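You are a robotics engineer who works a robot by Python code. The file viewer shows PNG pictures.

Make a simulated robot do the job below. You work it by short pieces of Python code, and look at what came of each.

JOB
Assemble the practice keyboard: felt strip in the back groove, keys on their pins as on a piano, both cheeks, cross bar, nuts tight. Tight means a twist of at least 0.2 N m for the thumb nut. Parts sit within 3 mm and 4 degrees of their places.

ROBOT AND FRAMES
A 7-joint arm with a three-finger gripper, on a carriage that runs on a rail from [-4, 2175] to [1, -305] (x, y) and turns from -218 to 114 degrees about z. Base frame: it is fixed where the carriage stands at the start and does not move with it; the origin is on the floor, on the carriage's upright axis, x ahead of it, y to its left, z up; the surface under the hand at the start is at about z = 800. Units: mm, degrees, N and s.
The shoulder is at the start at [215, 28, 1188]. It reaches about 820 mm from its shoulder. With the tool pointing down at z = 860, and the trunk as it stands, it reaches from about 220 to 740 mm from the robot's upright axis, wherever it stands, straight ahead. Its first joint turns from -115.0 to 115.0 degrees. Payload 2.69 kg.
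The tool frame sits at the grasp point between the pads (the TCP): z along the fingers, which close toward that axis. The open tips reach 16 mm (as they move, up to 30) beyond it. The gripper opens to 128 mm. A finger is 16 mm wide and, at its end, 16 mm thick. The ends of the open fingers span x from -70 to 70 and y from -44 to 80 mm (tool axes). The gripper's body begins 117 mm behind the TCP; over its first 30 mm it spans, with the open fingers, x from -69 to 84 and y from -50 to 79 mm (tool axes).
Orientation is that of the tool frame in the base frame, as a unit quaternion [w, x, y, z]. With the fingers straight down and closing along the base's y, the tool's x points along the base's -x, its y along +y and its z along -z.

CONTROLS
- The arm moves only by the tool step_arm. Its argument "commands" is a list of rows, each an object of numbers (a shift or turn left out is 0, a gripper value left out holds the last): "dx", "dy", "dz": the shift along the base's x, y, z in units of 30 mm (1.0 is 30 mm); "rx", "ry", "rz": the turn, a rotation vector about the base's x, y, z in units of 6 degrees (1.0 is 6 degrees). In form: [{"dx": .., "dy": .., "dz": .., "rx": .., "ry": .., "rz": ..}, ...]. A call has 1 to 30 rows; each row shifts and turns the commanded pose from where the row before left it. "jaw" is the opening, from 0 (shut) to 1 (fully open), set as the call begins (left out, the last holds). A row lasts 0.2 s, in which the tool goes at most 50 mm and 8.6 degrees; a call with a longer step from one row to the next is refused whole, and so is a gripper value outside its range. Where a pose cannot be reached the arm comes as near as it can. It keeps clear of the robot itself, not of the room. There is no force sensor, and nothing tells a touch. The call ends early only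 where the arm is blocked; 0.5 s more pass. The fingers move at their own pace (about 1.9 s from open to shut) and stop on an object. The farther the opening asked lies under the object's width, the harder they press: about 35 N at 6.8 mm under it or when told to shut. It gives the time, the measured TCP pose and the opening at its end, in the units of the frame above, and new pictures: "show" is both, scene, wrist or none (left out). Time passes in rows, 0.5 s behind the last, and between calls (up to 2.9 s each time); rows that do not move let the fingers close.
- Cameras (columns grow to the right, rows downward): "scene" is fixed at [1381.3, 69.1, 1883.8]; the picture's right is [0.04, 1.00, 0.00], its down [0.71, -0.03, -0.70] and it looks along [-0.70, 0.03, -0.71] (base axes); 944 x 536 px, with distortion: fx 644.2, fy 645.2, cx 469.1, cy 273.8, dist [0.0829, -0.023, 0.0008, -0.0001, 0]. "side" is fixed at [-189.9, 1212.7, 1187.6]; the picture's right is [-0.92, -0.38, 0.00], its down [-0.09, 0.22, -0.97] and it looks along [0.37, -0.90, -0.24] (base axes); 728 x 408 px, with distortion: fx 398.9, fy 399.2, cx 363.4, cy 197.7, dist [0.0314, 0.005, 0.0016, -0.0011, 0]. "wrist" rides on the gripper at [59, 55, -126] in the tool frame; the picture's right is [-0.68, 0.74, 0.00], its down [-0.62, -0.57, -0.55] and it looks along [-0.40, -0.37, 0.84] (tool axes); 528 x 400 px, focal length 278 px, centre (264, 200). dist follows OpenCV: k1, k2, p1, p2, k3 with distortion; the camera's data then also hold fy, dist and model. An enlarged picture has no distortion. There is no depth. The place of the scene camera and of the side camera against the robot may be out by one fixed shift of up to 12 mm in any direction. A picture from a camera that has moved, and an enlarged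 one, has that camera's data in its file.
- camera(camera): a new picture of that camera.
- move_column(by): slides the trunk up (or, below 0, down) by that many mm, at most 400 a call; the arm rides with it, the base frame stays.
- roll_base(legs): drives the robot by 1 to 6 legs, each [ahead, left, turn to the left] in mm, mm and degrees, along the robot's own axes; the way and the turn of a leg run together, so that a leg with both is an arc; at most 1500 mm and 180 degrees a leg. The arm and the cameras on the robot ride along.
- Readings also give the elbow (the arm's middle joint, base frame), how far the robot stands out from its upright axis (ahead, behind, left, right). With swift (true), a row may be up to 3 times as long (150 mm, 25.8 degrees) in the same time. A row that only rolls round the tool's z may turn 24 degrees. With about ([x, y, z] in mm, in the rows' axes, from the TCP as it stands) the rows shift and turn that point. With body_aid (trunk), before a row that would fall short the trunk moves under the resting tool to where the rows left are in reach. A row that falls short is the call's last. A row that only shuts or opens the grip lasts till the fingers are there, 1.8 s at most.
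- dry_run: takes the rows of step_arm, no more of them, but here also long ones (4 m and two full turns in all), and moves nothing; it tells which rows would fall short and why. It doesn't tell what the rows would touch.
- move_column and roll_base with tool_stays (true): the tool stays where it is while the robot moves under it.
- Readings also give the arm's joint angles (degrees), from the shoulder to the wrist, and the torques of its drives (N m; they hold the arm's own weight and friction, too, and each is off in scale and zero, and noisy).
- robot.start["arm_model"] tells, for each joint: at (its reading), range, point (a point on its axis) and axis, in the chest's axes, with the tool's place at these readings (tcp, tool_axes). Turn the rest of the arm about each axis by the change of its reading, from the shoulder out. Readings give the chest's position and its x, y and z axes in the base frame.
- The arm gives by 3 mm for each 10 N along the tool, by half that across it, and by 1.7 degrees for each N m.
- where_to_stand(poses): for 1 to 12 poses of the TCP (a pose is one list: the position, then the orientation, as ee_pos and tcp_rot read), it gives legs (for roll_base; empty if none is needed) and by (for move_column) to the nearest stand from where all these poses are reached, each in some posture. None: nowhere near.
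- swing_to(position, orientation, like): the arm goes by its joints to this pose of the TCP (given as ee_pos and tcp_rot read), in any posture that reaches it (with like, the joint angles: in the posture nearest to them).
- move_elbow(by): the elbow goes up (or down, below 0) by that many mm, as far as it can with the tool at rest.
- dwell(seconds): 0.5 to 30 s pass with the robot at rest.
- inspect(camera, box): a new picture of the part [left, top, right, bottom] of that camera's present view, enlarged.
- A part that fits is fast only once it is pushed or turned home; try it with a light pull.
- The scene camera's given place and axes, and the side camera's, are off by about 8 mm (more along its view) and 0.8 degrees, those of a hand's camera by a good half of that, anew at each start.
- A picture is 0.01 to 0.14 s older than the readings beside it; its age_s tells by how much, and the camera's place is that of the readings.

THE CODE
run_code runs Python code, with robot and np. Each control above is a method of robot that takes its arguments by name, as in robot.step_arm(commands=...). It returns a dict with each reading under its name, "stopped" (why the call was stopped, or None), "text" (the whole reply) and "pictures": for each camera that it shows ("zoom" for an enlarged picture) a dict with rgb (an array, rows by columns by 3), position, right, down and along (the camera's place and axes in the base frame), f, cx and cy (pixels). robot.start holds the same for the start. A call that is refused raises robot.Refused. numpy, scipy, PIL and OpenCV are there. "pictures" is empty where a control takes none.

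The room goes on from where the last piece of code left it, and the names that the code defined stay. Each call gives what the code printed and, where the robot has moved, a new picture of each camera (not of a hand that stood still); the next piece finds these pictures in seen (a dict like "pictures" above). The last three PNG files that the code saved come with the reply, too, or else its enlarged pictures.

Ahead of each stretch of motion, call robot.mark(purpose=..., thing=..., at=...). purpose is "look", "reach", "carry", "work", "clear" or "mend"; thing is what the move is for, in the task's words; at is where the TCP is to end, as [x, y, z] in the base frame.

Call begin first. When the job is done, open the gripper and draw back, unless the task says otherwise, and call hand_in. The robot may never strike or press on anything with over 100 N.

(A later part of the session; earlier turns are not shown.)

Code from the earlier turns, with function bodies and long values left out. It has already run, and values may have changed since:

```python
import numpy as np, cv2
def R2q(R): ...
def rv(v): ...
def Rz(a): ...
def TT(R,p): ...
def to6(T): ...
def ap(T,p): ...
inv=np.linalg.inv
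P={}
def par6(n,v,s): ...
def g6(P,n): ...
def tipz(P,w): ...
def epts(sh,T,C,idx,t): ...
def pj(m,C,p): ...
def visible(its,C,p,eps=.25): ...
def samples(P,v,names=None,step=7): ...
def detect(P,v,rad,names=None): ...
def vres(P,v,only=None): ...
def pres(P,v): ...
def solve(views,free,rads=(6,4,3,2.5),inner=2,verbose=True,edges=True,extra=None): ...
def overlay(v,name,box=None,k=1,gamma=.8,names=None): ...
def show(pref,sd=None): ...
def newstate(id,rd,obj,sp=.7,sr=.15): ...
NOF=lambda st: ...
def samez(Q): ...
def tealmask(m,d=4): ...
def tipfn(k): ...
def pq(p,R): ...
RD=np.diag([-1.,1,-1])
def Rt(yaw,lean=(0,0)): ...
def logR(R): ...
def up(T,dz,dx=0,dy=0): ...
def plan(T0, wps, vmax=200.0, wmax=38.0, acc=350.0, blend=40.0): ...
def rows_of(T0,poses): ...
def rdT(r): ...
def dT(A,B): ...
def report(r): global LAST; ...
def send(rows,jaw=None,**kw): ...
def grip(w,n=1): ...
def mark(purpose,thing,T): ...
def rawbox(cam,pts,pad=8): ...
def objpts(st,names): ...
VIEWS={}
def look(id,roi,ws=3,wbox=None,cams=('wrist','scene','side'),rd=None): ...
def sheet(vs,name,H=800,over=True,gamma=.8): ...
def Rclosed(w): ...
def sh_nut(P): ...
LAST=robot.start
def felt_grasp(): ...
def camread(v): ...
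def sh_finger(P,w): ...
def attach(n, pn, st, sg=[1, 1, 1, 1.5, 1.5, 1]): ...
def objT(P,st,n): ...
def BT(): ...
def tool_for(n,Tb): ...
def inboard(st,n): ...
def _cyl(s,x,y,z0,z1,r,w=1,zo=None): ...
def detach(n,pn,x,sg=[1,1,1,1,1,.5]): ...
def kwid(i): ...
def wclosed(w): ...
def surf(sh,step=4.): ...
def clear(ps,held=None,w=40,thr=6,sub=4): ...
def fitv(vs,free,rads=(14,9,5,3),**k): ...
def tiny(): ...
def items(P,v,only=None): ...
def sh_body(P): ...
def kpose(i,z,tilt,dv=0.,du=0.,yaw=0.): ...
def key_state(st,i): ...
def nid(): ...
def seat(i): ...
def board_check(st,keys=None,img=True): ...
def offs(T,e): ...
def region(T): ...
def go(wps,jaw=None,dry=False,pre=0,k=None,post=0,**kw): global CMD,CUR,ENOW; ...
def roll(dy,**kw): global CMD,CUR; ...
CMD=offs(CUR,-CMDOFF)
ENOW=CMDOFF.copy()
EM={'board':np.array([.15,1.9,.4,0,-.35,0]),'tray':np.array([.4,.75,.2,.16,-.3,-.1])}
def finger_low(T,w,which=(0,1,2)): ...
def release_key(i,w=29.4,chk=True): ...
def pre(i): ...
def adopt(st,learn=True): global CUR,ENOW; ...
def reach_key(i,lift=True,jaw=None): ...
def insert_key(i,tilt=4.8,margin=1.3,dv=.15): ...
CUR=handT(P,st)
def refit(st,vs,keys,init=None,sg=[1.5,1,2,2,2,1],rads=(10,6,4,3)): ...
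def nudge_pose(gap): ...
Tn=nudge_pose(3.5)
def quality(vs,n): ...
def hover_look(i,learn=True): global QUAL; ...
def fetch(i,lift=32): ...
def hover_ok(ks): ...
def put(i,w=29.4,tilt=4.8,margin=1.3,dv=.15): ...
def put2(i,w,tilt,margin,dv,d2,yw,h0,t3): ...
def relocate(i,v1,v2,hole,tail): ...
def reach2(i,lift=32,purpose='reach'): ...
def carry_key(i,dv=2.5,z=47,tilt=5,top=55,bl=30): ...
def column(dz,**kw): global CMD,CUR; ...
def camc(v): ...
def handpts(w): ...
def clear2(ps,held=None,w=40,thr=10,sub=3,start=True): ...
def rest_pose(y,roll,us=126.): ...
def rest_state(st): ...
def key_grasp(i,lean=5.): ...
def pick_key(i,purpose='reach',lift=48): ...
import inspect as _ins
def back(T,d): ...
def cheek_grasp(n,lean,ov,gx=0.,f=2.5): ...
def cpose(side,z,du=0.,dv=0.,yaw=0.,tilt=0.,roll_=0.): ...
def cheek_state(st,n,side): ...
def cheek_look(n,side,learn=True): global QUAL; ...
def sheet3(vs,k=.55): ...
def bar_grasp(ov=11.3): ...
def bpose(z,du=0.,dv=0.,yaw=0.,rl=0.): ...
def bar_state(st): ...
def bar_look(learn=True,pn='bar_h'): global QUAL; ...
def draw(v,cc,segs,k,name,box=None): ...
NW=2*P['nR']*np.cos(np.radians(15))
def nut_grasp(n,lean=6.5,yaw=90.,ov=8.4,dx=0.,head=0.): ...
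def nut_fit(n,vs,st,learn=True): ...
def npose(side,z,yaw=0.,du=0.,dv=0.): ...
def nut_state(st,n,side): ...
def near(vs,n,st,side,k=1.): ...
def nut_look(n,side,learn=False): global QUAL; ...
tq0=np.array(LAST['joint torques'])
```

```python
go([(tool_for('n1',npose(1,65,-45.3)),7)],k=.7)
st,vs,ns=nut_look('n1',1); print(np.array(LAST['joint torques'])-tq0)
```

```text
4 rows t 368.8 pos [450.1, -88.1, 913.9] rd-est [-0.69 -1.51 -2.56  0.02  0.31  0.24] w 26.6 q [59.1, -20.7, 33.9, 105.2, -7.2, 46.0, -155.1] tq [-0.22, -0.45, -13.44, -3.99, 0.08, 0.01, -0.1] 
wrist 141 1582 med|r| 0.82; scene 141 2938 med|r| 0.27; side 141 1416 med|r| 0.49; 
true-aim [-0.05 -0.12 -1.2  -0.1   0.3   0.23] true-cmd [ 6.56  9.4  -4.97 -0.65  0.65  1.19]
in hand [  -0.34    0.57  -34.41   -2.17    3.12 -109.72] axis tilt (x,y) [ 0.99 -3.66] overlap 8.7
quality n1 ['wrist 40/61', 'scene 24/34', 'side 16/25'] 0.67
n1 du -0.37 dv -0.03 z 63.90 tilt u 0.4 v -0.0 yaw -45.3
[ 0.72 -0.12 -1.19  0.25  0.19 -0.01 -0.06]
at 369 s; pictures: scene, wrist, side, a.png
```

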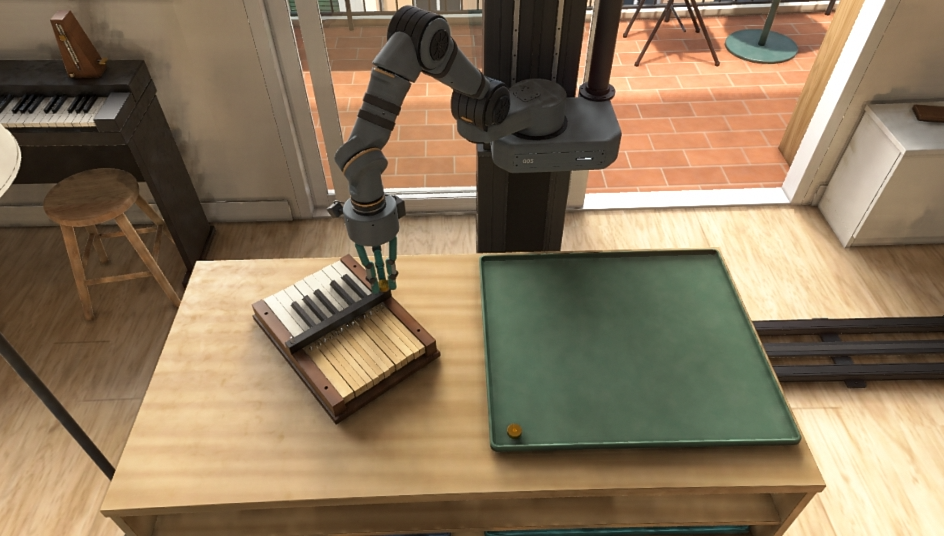

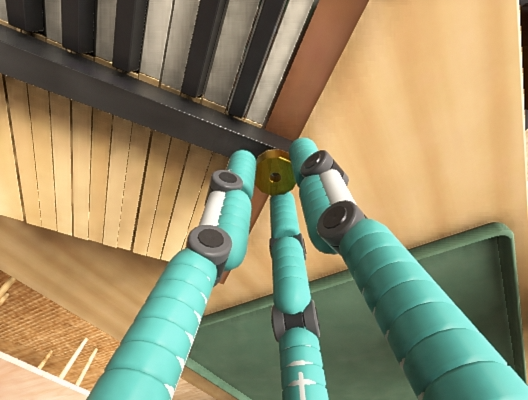

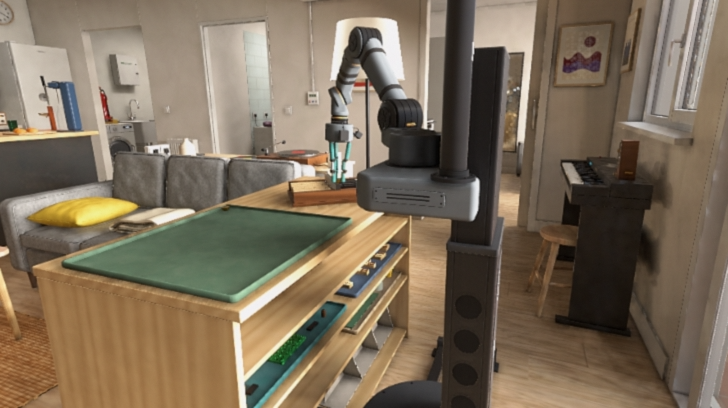

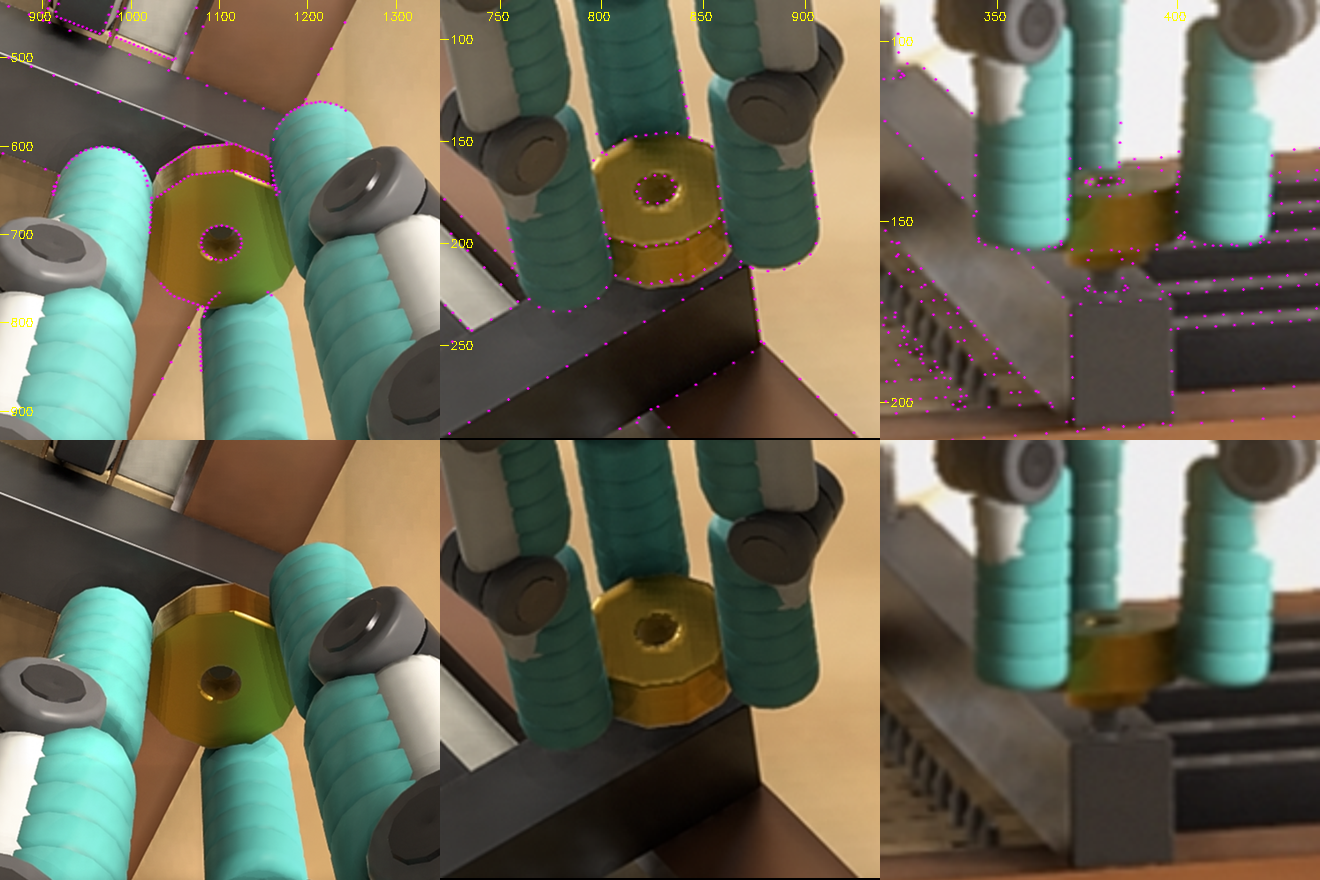

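```python
go([(tool_for('n1',npose(1,60.2,-45.3)),6)],k=.5)
st,vs,ns=nut_look('n1',1); print(np.array(LAST['joint torques'])-tq0)
```

```text
4 rows t 369.9 pos [450.0, -88.2, 913.8] rd-est [-0.85 -1.61  2.25  0.    0.06 -0.18] w 26.6 q [59.3, -20.7, 34.1, 105.1, -6.5, 45.8, -155.7] tq [-1.83, -0.22, -9.91, -3.06, 0.11, -0.22, -0.02] 
wrist 142 1579 med|r| 0.90; scene 142 2943 med|r| 0.31; side 142 1423 med|r| 0.50; 
true-aim [-0.17 -0.15  3.07 -0.08 -0.08 -0.12] true-cmd [ 6.58  9.19 -1.63 -0.58  0.38  0.89]
in hand [  -0.26    0.52  -34.64   -2.15    2.64 -109.92] axis tilt (x,y) [ 1.12 -3.22] overlap 8.4
quality n1 ['wrist 41/60', 'scene 22/33', 'side 21/26'] 0.71
n1 du -0.13 dv -0.04 z 63.04 tilt u -0.4 v 0.4 yaw -45.6
[-0.89  0.11  2.34  1.18  0.22 -0.24  0.02]
at 370 s; pictures: scene, wrist, side, a.png
```

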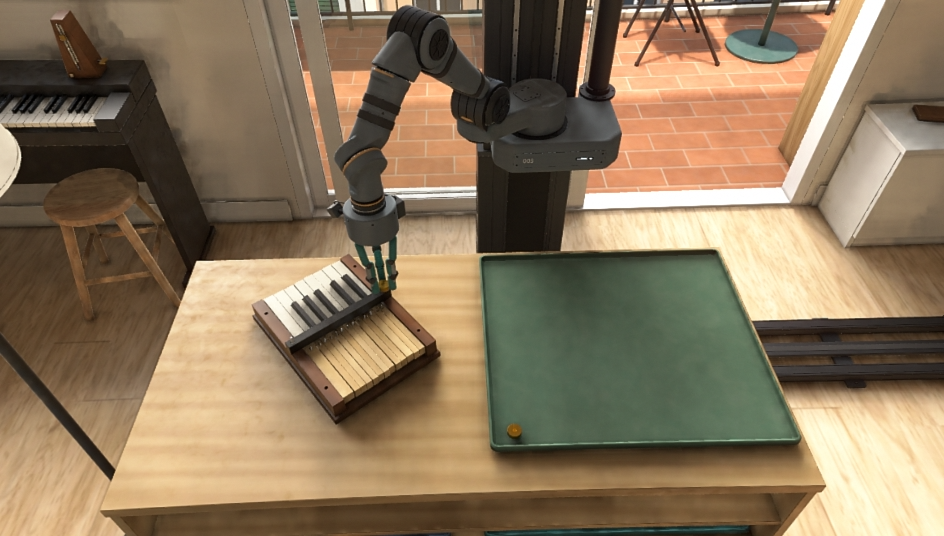

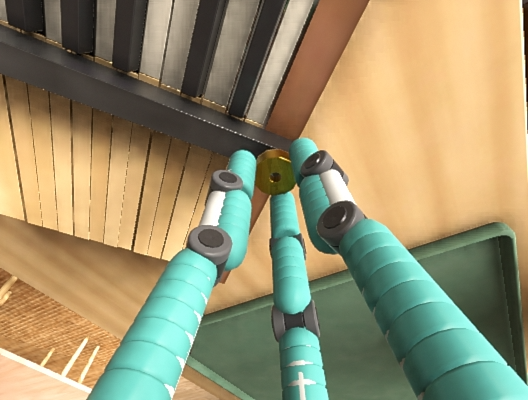

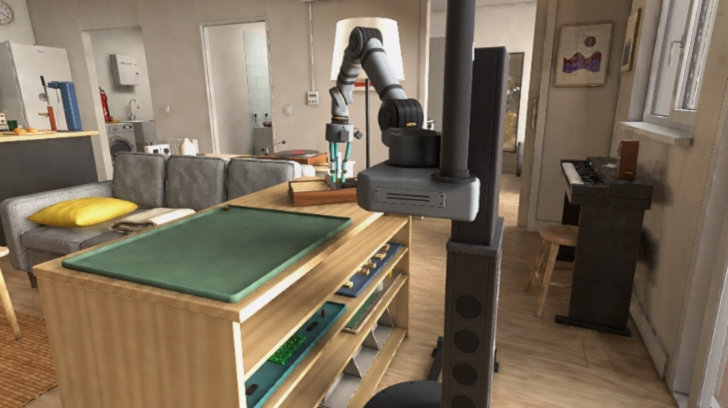

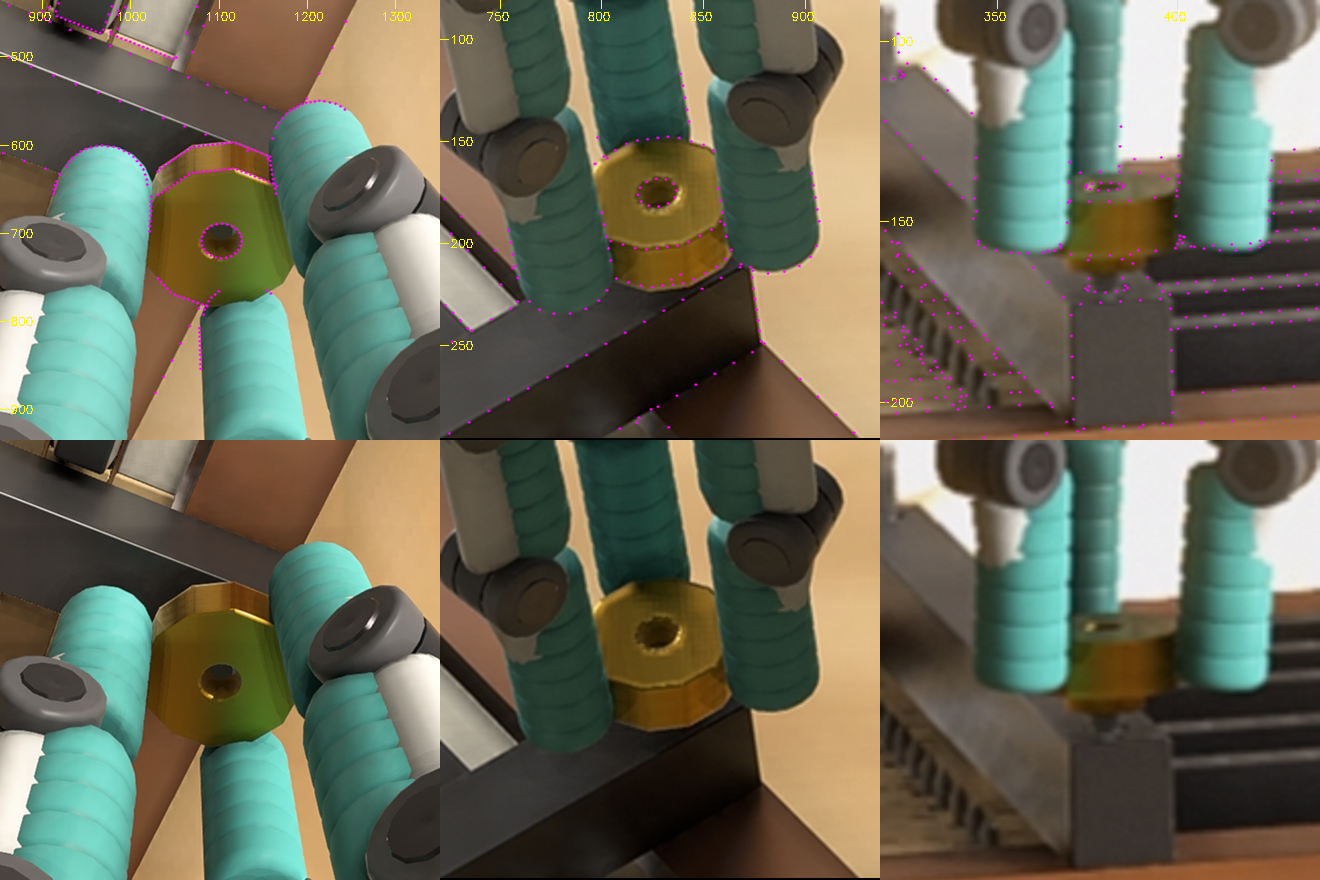

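```python
def spin(theta,side,step=8.4,dz=0.,jaw=None,orbit=True,**kw):
    global CUR,CMD
    c=ap(BT(),[0,side*P['sv'],0]); N=int(np.ceil(abs(theta)/step)); f=np.ones(N); 
    if N>=4: N+=1; f=np.ones(N); f[0]=f[-1]=.5
    s=np.cumsum(f)/f.sum(); ps=[]
    for t in s:
        R_=Rz(theta*t); p=c+R_@(CUR[:3,3]-c) if orbit else CUR[:3,3].copy(); ps.append(TT(R_@CUR[:3,:3],p+[0,0,dz*t]))
    rows=rows_of(CUR,ps); old=(CUR.copy(),CMD.copy())
    CMD=TT(Rz(theta)@CMD[:3,:3],CMD[:3,3]+ps[-1][:3,3]-CUR[:3,3]); CUR=ps[-1]; keep=(CUR.copy(),CMD.copy())
    try: r=send(rows,jaw=jaw,**kw)
    except robot.Refused as e:
        CUR,CMD=old; raise
    CUR,CMD=keep
    return r
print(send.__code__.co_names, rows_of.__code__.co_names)
mark('work','thumb nut',CUR)
spin(-120,1)
st,vs,ns=nut_look('n1',1); print(np.array(LAST['joint torques'])-tq0)
```

```text
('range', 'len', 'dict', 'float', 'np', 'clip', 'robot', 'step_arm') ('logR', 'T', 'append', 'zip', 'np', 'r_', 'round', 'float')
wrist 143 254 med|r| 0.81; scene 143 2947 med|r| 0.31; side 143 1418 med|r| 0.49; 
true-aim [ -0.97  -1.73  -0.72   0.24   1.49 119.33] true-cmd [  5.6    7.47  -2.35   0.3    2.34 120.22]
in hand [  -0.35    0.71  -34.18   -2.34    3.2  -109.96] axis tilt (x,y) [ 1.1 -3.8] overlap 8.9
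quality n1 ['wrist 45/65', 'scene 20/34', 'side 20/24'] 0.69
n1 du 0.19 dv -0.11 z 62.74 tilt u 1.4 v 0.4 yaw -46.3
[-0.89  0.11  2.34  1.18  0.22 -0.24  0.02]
at 373 s; pictures: scene, wrist, side, a.png
```

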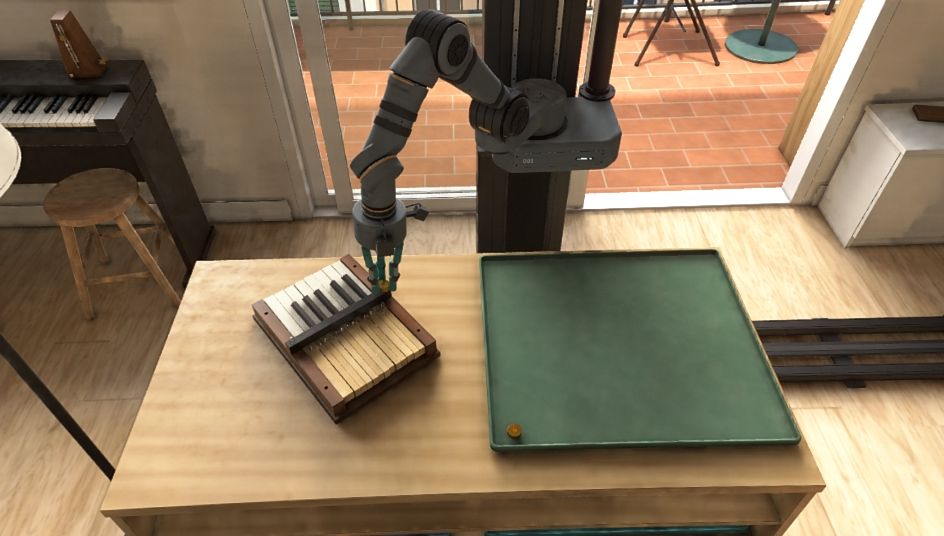

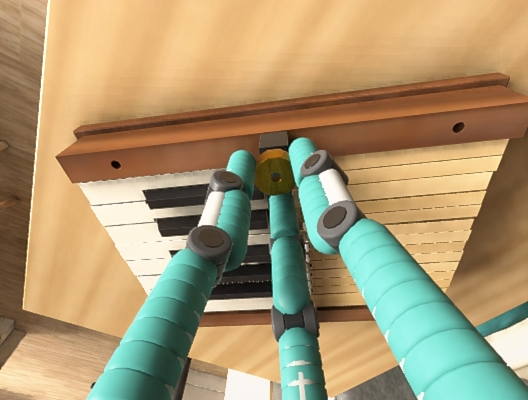

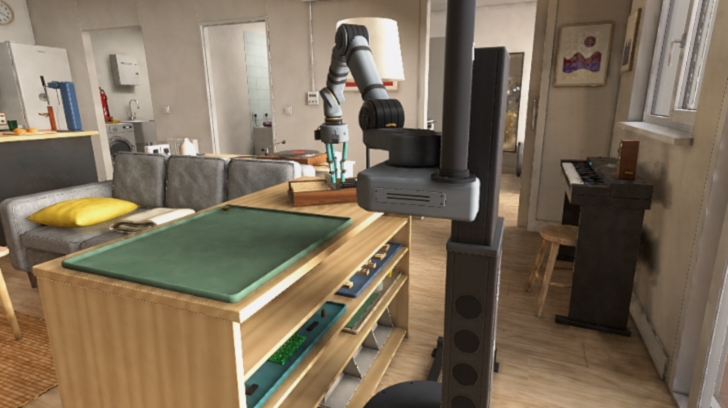

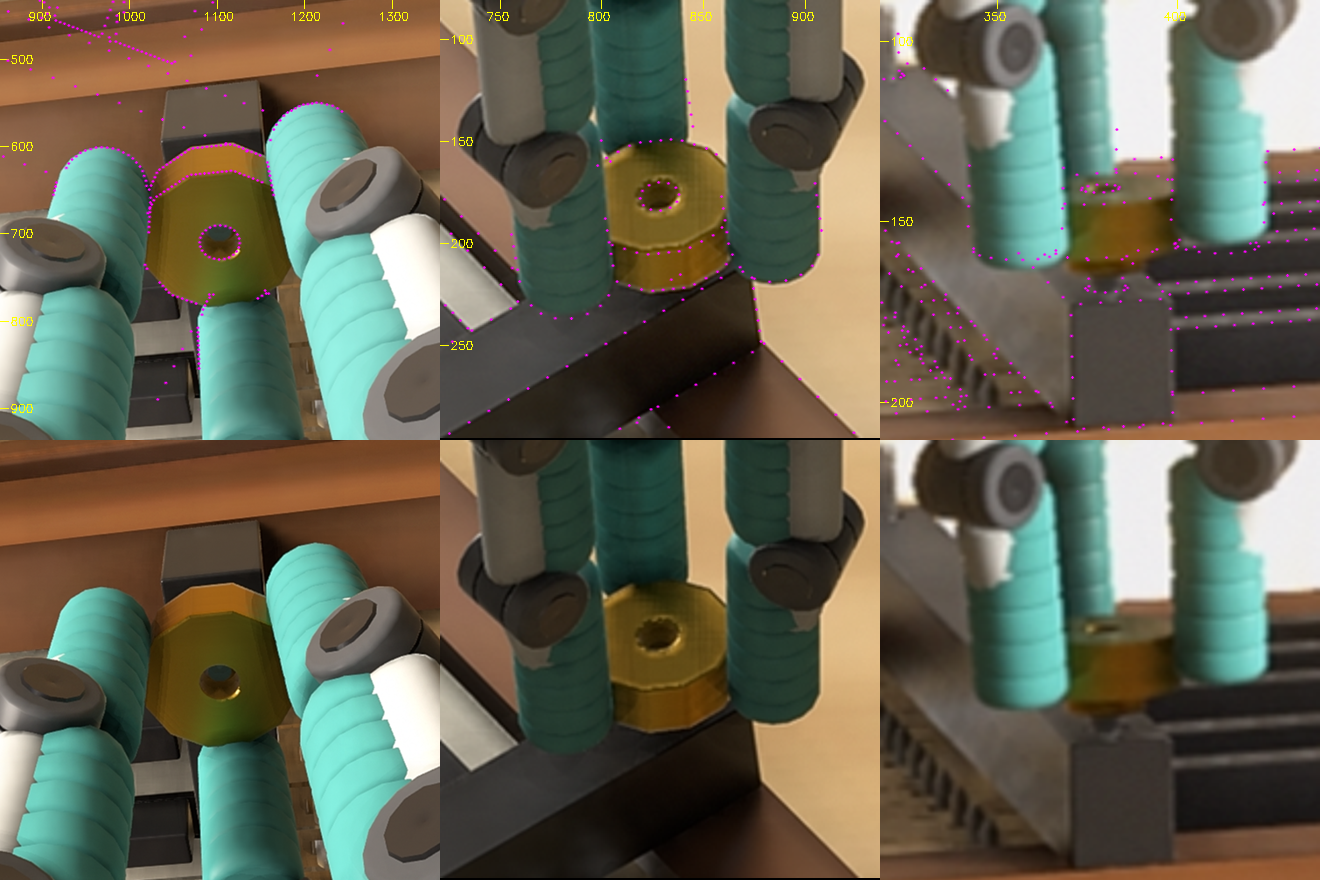

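```python
r=robot.camera(camera='side'); print([k for k in r]); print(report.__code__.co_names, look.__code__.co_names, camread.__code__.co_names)
```

```text
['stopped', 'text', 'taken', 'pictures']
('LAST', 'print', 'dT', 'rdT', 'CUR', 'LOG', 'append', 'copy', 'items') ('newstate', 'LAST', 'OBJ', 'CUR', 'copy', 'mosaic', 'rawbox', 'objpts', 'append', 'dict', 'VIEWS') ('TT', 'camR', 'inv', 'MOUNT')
at 373 s; pictures: none, as the robot has not moved
```

```python
Tn=camread(seen['wrist']); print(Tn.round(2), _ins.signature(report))
LAST['ee_pos']=Tn[:3,3].tolist(); LAST['tcp_rot']=list(R2q(Tn[:3,:3])); CUR=Tn.copy(); CUR[:3,3]+=[.6,1.2,.6]
par6('n1_h',[-.26,.52,-34.55,-2.1,3.0,-109.7],[.25,.25,.8,1,1,3])
def spin(theta,side,step=8.4,dz=0.,jaw=None,orbit=True,**kw):
    global CUR,CMD
    c=ap(BT(),[0,side*P['sv'],0]); N=int(np.ceil(abs(theta)/step)); f=np.ones(N)
    if N>=4: N+=1; f=np.ones(N); f[0]=f[-1]=.5
    s=np.cumsum(f)/f.sum(); ps=[]
    for t in s:
        R_=Rz(theta*t); p=c+R_@(CUR[:3,3]-c) if orbit else CUR[:3,3].copy(); ps.append(TT(R_@CUR[:3,:3],p+[0,0,dz*t]))
    r=send(rows_of(CUR,ps),jaw=jaw,**kw)
    CMD=TT(Rz(theta)@CMD[:3,:3],CMD[:3,3]+ps[-1][:3,3]-CUR[:3,3]); CUR=ps[-1]; report(r); return r
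st,vs,ns=nut_look('n1',1)
```

```text
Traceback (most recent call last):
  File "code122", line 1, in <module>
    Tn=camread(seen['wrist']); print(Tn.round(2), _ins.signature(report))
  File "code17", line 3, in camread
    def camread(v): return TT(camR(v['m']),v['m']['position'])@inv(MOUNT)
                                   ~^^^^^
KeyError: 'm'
at 373 s; pictures: none, as the robot has not moved
```

```python
Tn=camread({'m':seen['wrist']}); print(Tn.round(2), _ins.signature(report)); print(dT(camread(VIEWS['142'][0]),rdT(LAST)))
LAST['ee_pos']=Tn[:3,3].tolist(); LAST['tcp_rot']=list(R2q(Tn[:3,:3])); CUR=Tn.copy(); CUR[:3,3]+=[.6,1.2,.6]
par6('n1_h',[-.26,.52,-34.55,-2.1,3.0,-109.7],[.25,.25,.8,1,1,3])
def spin(theta,side,step=8.4,dz=0.,jaw=None,orbit=True,**kw):
    global CUR,CMD
    c=ap(BT(),[0,side*P['sv'],0]); N=int(np.ceil(abs(theta)/step)); f=np.ones(N)
    if N>=4: N+=1; f=np.ones(N); f[0]=f[-1]=.5
    s=np.cumsum(f)/f.sum(); ps=[]
    for t in s:
        R_=Rz(theta*t); p=c+R_@(CUR[:3,3]-c) if orbit else CUR[:3,3].copy(); ps.append(TT(R_@CUR[:3,:3],p+[0,0,dz*t]))
    r=send(rows_of(CUR,ps),jaw=jaw,**kw)
    CMD=TT(Rz(theta)@CMD[:3,:3],CMD[:3,3]+ps[-1][:3,3]-CUR[:3,3]); CUR=ps[-1]; report(r); return r
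st,vs,ns=nut_look('n1',1)
```

```text
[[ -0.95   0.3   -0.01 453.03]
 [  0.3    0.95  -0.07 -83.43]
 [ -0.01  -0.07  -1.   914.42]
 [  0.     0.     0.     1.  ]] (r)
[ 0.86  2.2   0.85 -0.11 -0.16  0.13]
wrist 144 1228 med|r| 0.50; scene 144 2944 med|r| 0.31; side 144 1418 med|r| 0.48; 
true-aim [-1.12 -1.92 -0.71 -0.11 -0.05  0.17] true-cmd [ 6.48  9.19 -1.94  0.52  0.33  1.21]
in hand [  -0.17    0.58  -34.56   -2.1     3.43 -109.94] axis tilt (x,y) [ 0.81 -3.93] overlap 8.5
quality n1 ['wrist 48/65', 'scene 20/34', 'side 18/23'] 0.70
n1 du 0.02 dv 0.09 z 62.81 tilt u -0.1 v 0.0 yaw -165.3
at 373 s; pictures: a.png
```

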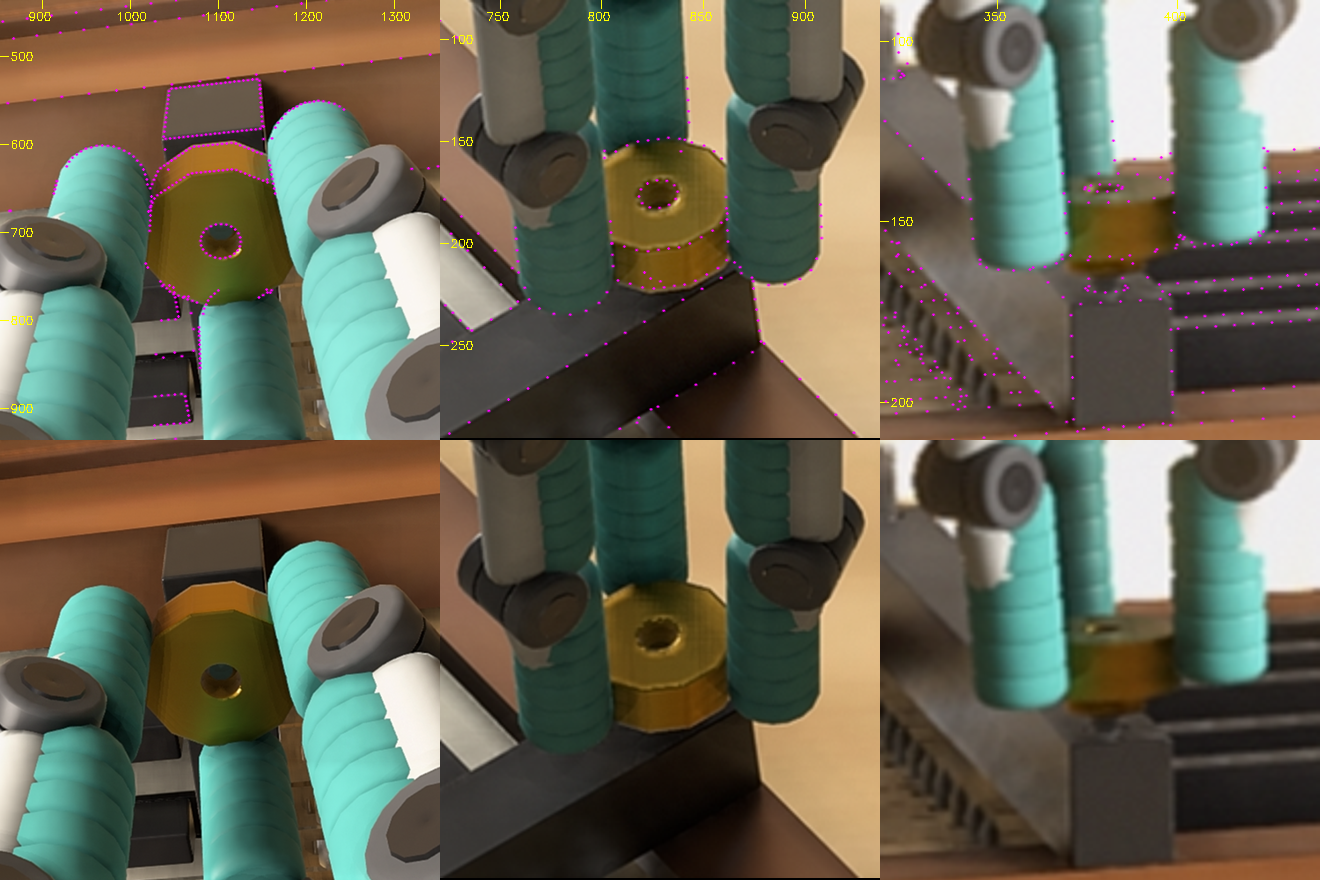

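```python
spin(-196,1)
st,vs,ns=nut_look('n1',1); print(np.array(LAST['joint torques'])-tq0, LAST["joints allow a turn about the tool's z of"])
```

```text
t 378.8 pos [450.8, -88.1, 914.2] rd-est [-0.97 -0.36 -0.11 -0.14  0.06 -0.36] w 26.5 q [18.1, 36.7, 38.9, 95.5, -10.6, 55.8, 142.4] tq [-1.14, 0.23, -13.18, -3.63, 0.08, -0.16, 0.0] 
wrist 145 1281 med|r| 0.55; scene 145 2925 med|r| 0.30; side 145 1433 med|r| 0.48; 
true-aim [ 0.1   0.07 -0.6  -0.07  0.04 -0.06] true-cmd [ 6.58  9.26 -2.54 -0.66 -0.13  1.15]
in hand [  -0.18    0.51  -34.74   -2.37    3.22 -109.16] axis tilt (x,y) [ 1.18 -3.81] overlap 8.3
quality n1 ['wrist 45/61', 'scene 11/15', 'side 12/14'] 0.76
n1 du 0.12 dv -0.09 z 62.03 tilt u -0.0 v 0.3 yaw -0.6
[-0.2   0.56 -0.93  0.61  0.19 -0.18  0.04] [30.0, -330.0]
at 379 s; pictures: scene, wrist, side, a.png
```

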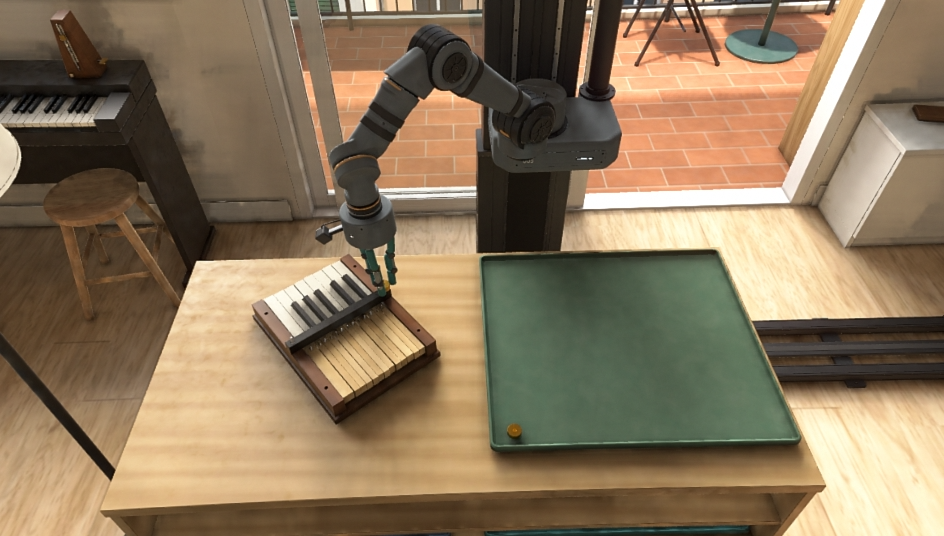

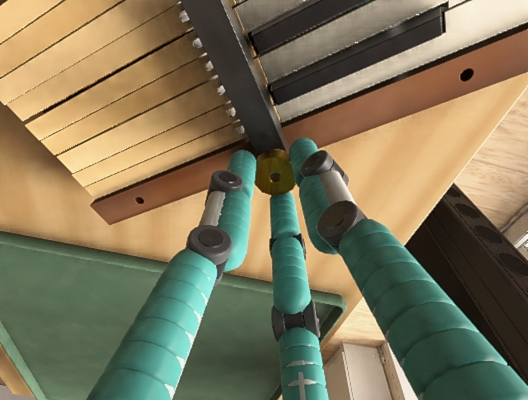

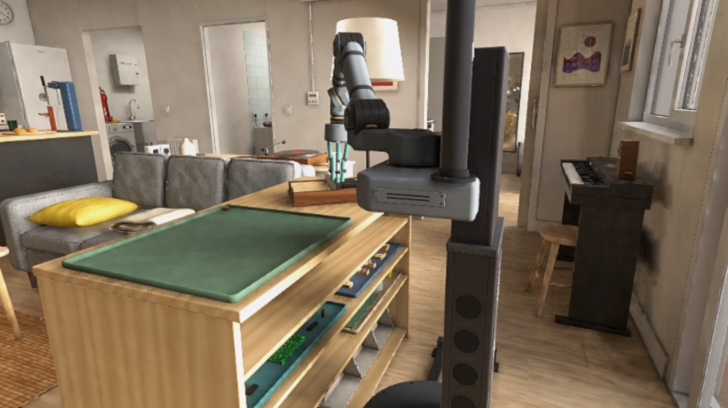

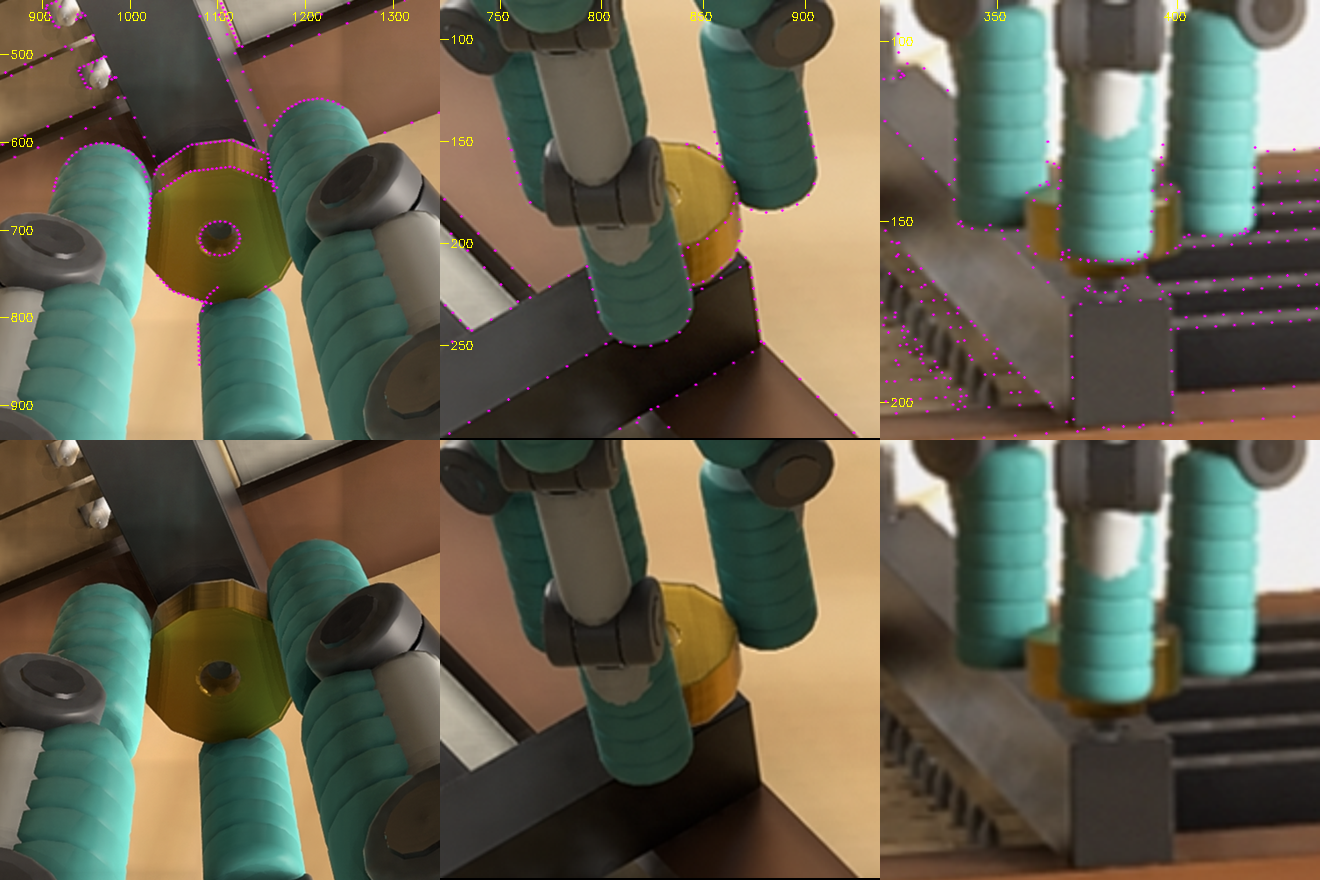

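```python
EFREE=np.array([6.8,9.3,-4.4]); ZT=62.5
def yawof(T): return to6(inv(BT())@T@inv(TT(RD,[0,0,0])))[5]
def rollposes(T,theta,step=23.,ax=None):
    N=int(np.ceil(abs(theta)/step)); f=np.ones(N)
    if N>=4: N+=1; f=np.ones(N); f[0]=f[-1]=.5
    a=np.array([0,0,1.]) if ax is None else ax
    return [TT(rv(a*theta*t)@T[:3,:3],T[:3,3]) for t in np.cumsum(f)/f.sum()]
def run(T0,ps,jaw=None,pre=0,**kw):
    global CUR,CMD
    rows=[{'dx':0.}]*pre+rows_of(T0,ps); r=send(rows,jaw=jaw,**kw)
    CMD=TT(ps[-1][:3,:3]@T0[:3,:3].T@CMD[:3,:3],CMD[:3,3]+ps[-1][:3,3]-T0[:3,3]); CUR=ps[-1]; report(r); print(r['stopped'],r["joints allow a turn about the tool's z of"]); return r
def upright(side,yaw): return BT()@TT(Rz(yaw)@RD,[0,side*P['sv'],ZT+tipz(P,NW)])
def free_look(n,side):
    st,vs=look(nid(),['F','board',n],wbox=[0,0,400,300],ws=4); fitv(vs,[n+'_b']); adopt(st,False); ns=nut_state(st,n,side); quality(vs,n)
    H=inv(BT())@CUR; c=ap(H,[0,0,24])-[0,side*P['sv'],0]; print('hand off',c[:2],'tip z %.1f'%ap(H,[0,0,tipz(P,NW)])[2],'tilt',np.degrees(H[:2,2]),'yaw %.1f'%yawof(CUR)); near(vs,n,st,side); return st,vs,ns
T0=TT(CUR[:3,:3],CMD[:3,3]+EFREE); T1=upright(1,yawof(CUR))
Tm=TT(rv(.5*logR(T1[:3,:3]@T0[:3,:3].T))@T0[:3,:3],(T0[:3,3]+T1[:3,3])/2); print(dT(T1,T0))
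x=to6(inv(BT())@objT(P,st,'n1')); x[:2]=[0,P['sv']]; x[3:5]=0
r=run(T0,[Tm,T1]+rollposes(T1,311.4),jaw=37,pre=1)
detach('n1','n1_b',x,[.3,.3,1,.7,.7,4])
st,vs,ns=free_look('n1',1)
```

```text
[ 0.31  1.63 -3.11 -3.63  1.32  0.  ]
t 383.0 pos [452.5, -87.6, 908.0] rd-est [ 0.11 -1.61 -0.74  0.24  0.1  -0.19] w 37.1 q [53.8, -15.7, 35.6, 103.5, -12.4, 47.7, -147.2] tq [-1.19, -0.25, -12.99, -3.94, -0.08, 0.0, -0.04] 
None [340.0, -30.0]
wrist 146 1559 med|r| 0.87; scene 146 2939 med|r| 0.31; side 146 1409 med|r| 0.49; 
true-aim [ 0.74 -1.41 -0.24  0.27 -0.02 -0.32] true-cmd [ 7.54  7.89 -4.64 -0.19  0.41  0.86]
n1 du -0.01 dv -0.12 z 62.13 tilt u -0.1 v 0.4 yaw -1.3
quality n1 ['wrist 84/104', 'scene 24/49', 'side 23/29'] 0.72
hand off [-0.2  -1.48] tip z 62.3 tilt [0.18 0.2 ] yaw 59.6
at 383 s; pictures: scene, wrist, side, a.png
```

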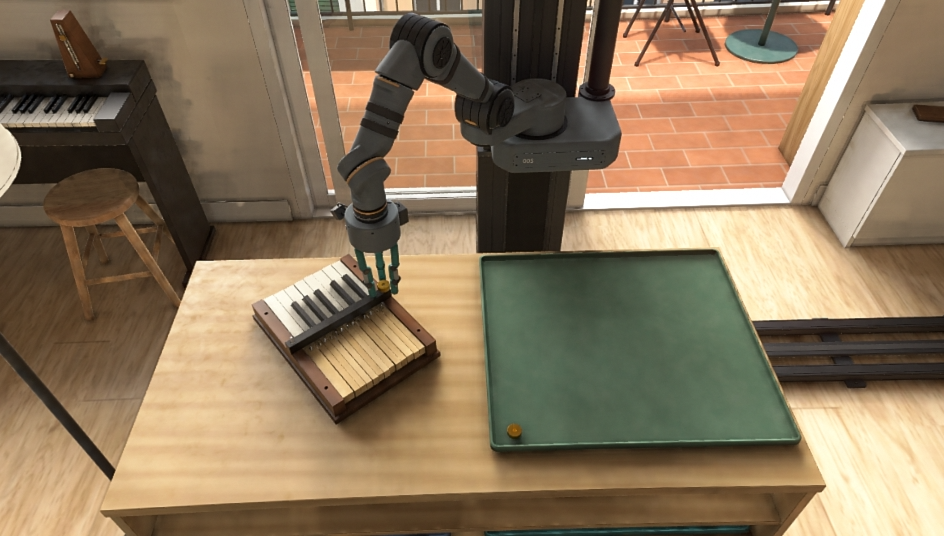

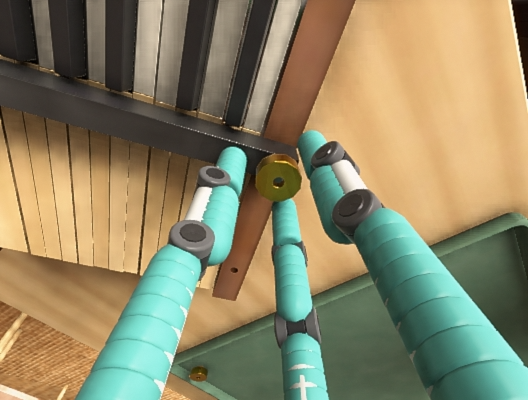

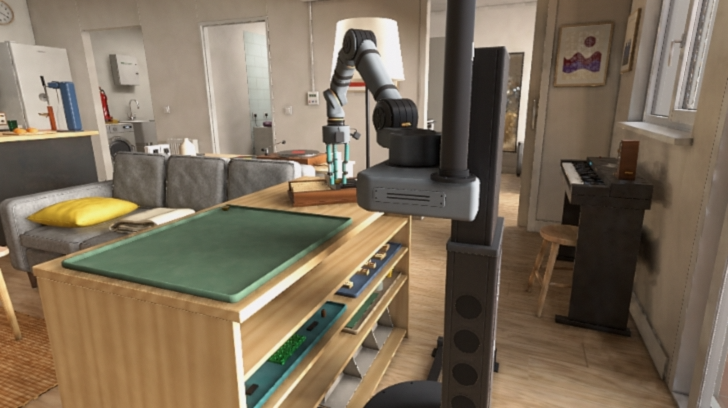

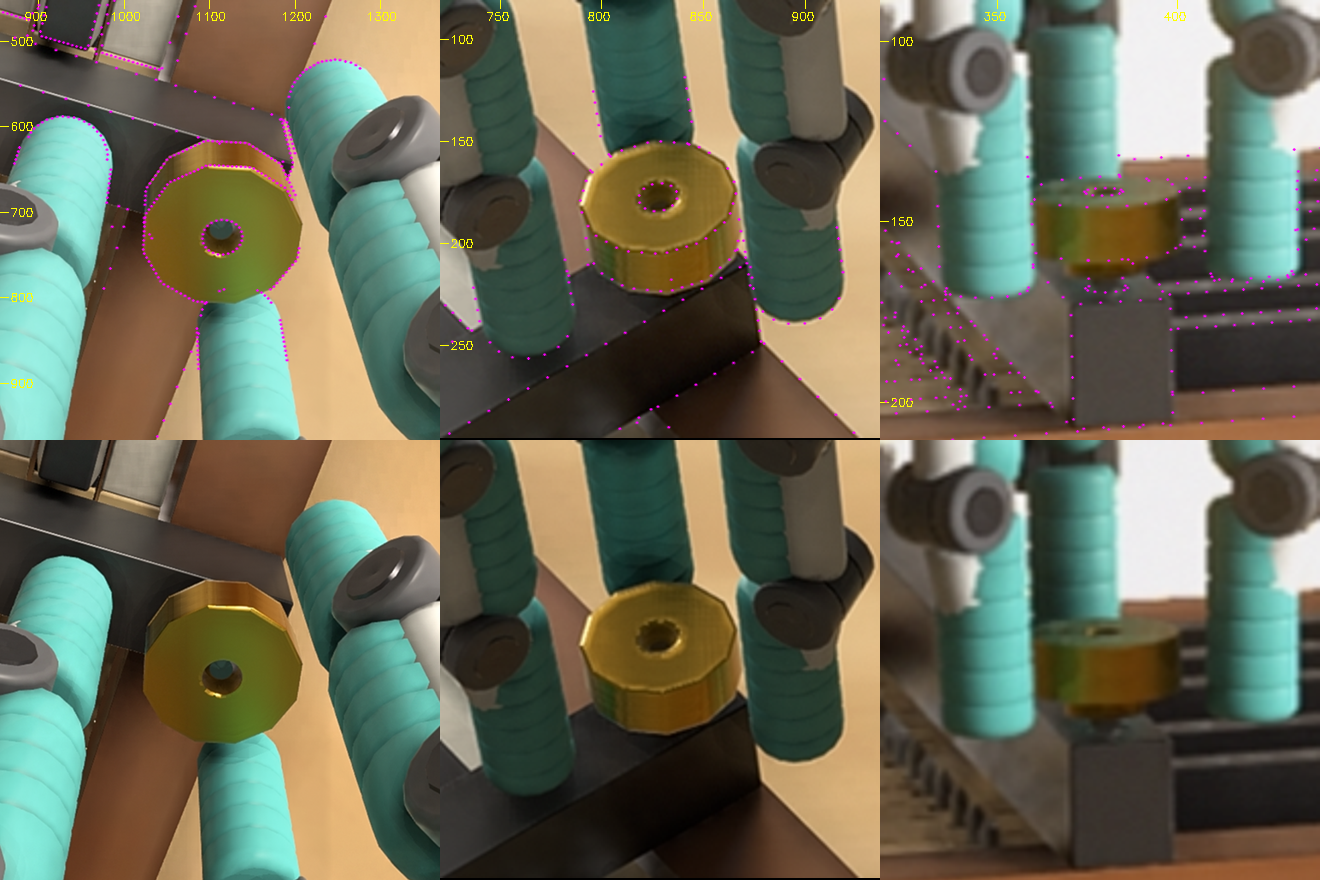

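```python
def stroke(n,side,theta,jaw=0,kc=.6,step=23.):
    H=inv(BT())@CUR; c=ap(H,[0,0,24])-[0,side*P['sv'],0]; tz=ap(H,[0,0,tipz(P,NW)])[2]
    T1=CUR.copy(); T1[:3,3]-=kc*(BT()[:3,:3]@np.array([c[0],c[1],tz-ZT]))
    return run(CUR.copy(),[T1,T1,T1]+rollposes(T1,-theta,step),jaw=jaw)
def turned(n,theta,pitch=1.15):
    x=g6(P,n+'_b'); x[5]=(x[5]-theta+15)%30-15; x[2]=max(58.85,x[2]-pitch*theta/360); x[3:5]=0; x[0]=0; x[1]=np.sign(x[1])*P['sv']; par6(n+'_b',x,[.2,.2,1,.4,.4,6])
stroke('n1',1,320); turned('n1',320)
st,vs,ns=free_look('n1',1); print(LAST['joint torques'])
```

```text
t 387.7 pos [451.7, -87.3, 908.1] rd-est [-0.98 -0.68 -0.54 -0.11 -0.19 -0.34] w 26.7 q [13.5, 40.4, 38.7, 97.0, -13.5, 51.6, 156.5] tq [-1.21, 0.06, -13.73, -3.25, -0.1, 0.79, -0.02] 
None [20.0, -350.0]
wrist 147 1467 med|r| 0.64; scene 147 2922 med|r| 0.31; side 147 1386 med|r| 0.48; 
true-aim [-0.14  0.45 -0.43  0.05 -0.15  0.13] true-cmd [ 7.39  8.35 -5.07 -0.36  0.04  0.99]
n1 du 0.04 dv -0.07 z 61.24 tilt u 0.1 v -0.0 yaw 8.7
quality n1 ['wrist 58/66', 'scene 11/21', 'side 9/11'] 0.80
hand off [ 0.07 -0.14] tip z 62.0 tilt [0.16 0.22] yaw 99.8
[-1.21, 0.06, -13.73, -3.25, -0.1, 0.79, -0.02]
at 388 s; pictures: scene, wrist, side, a.png
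```

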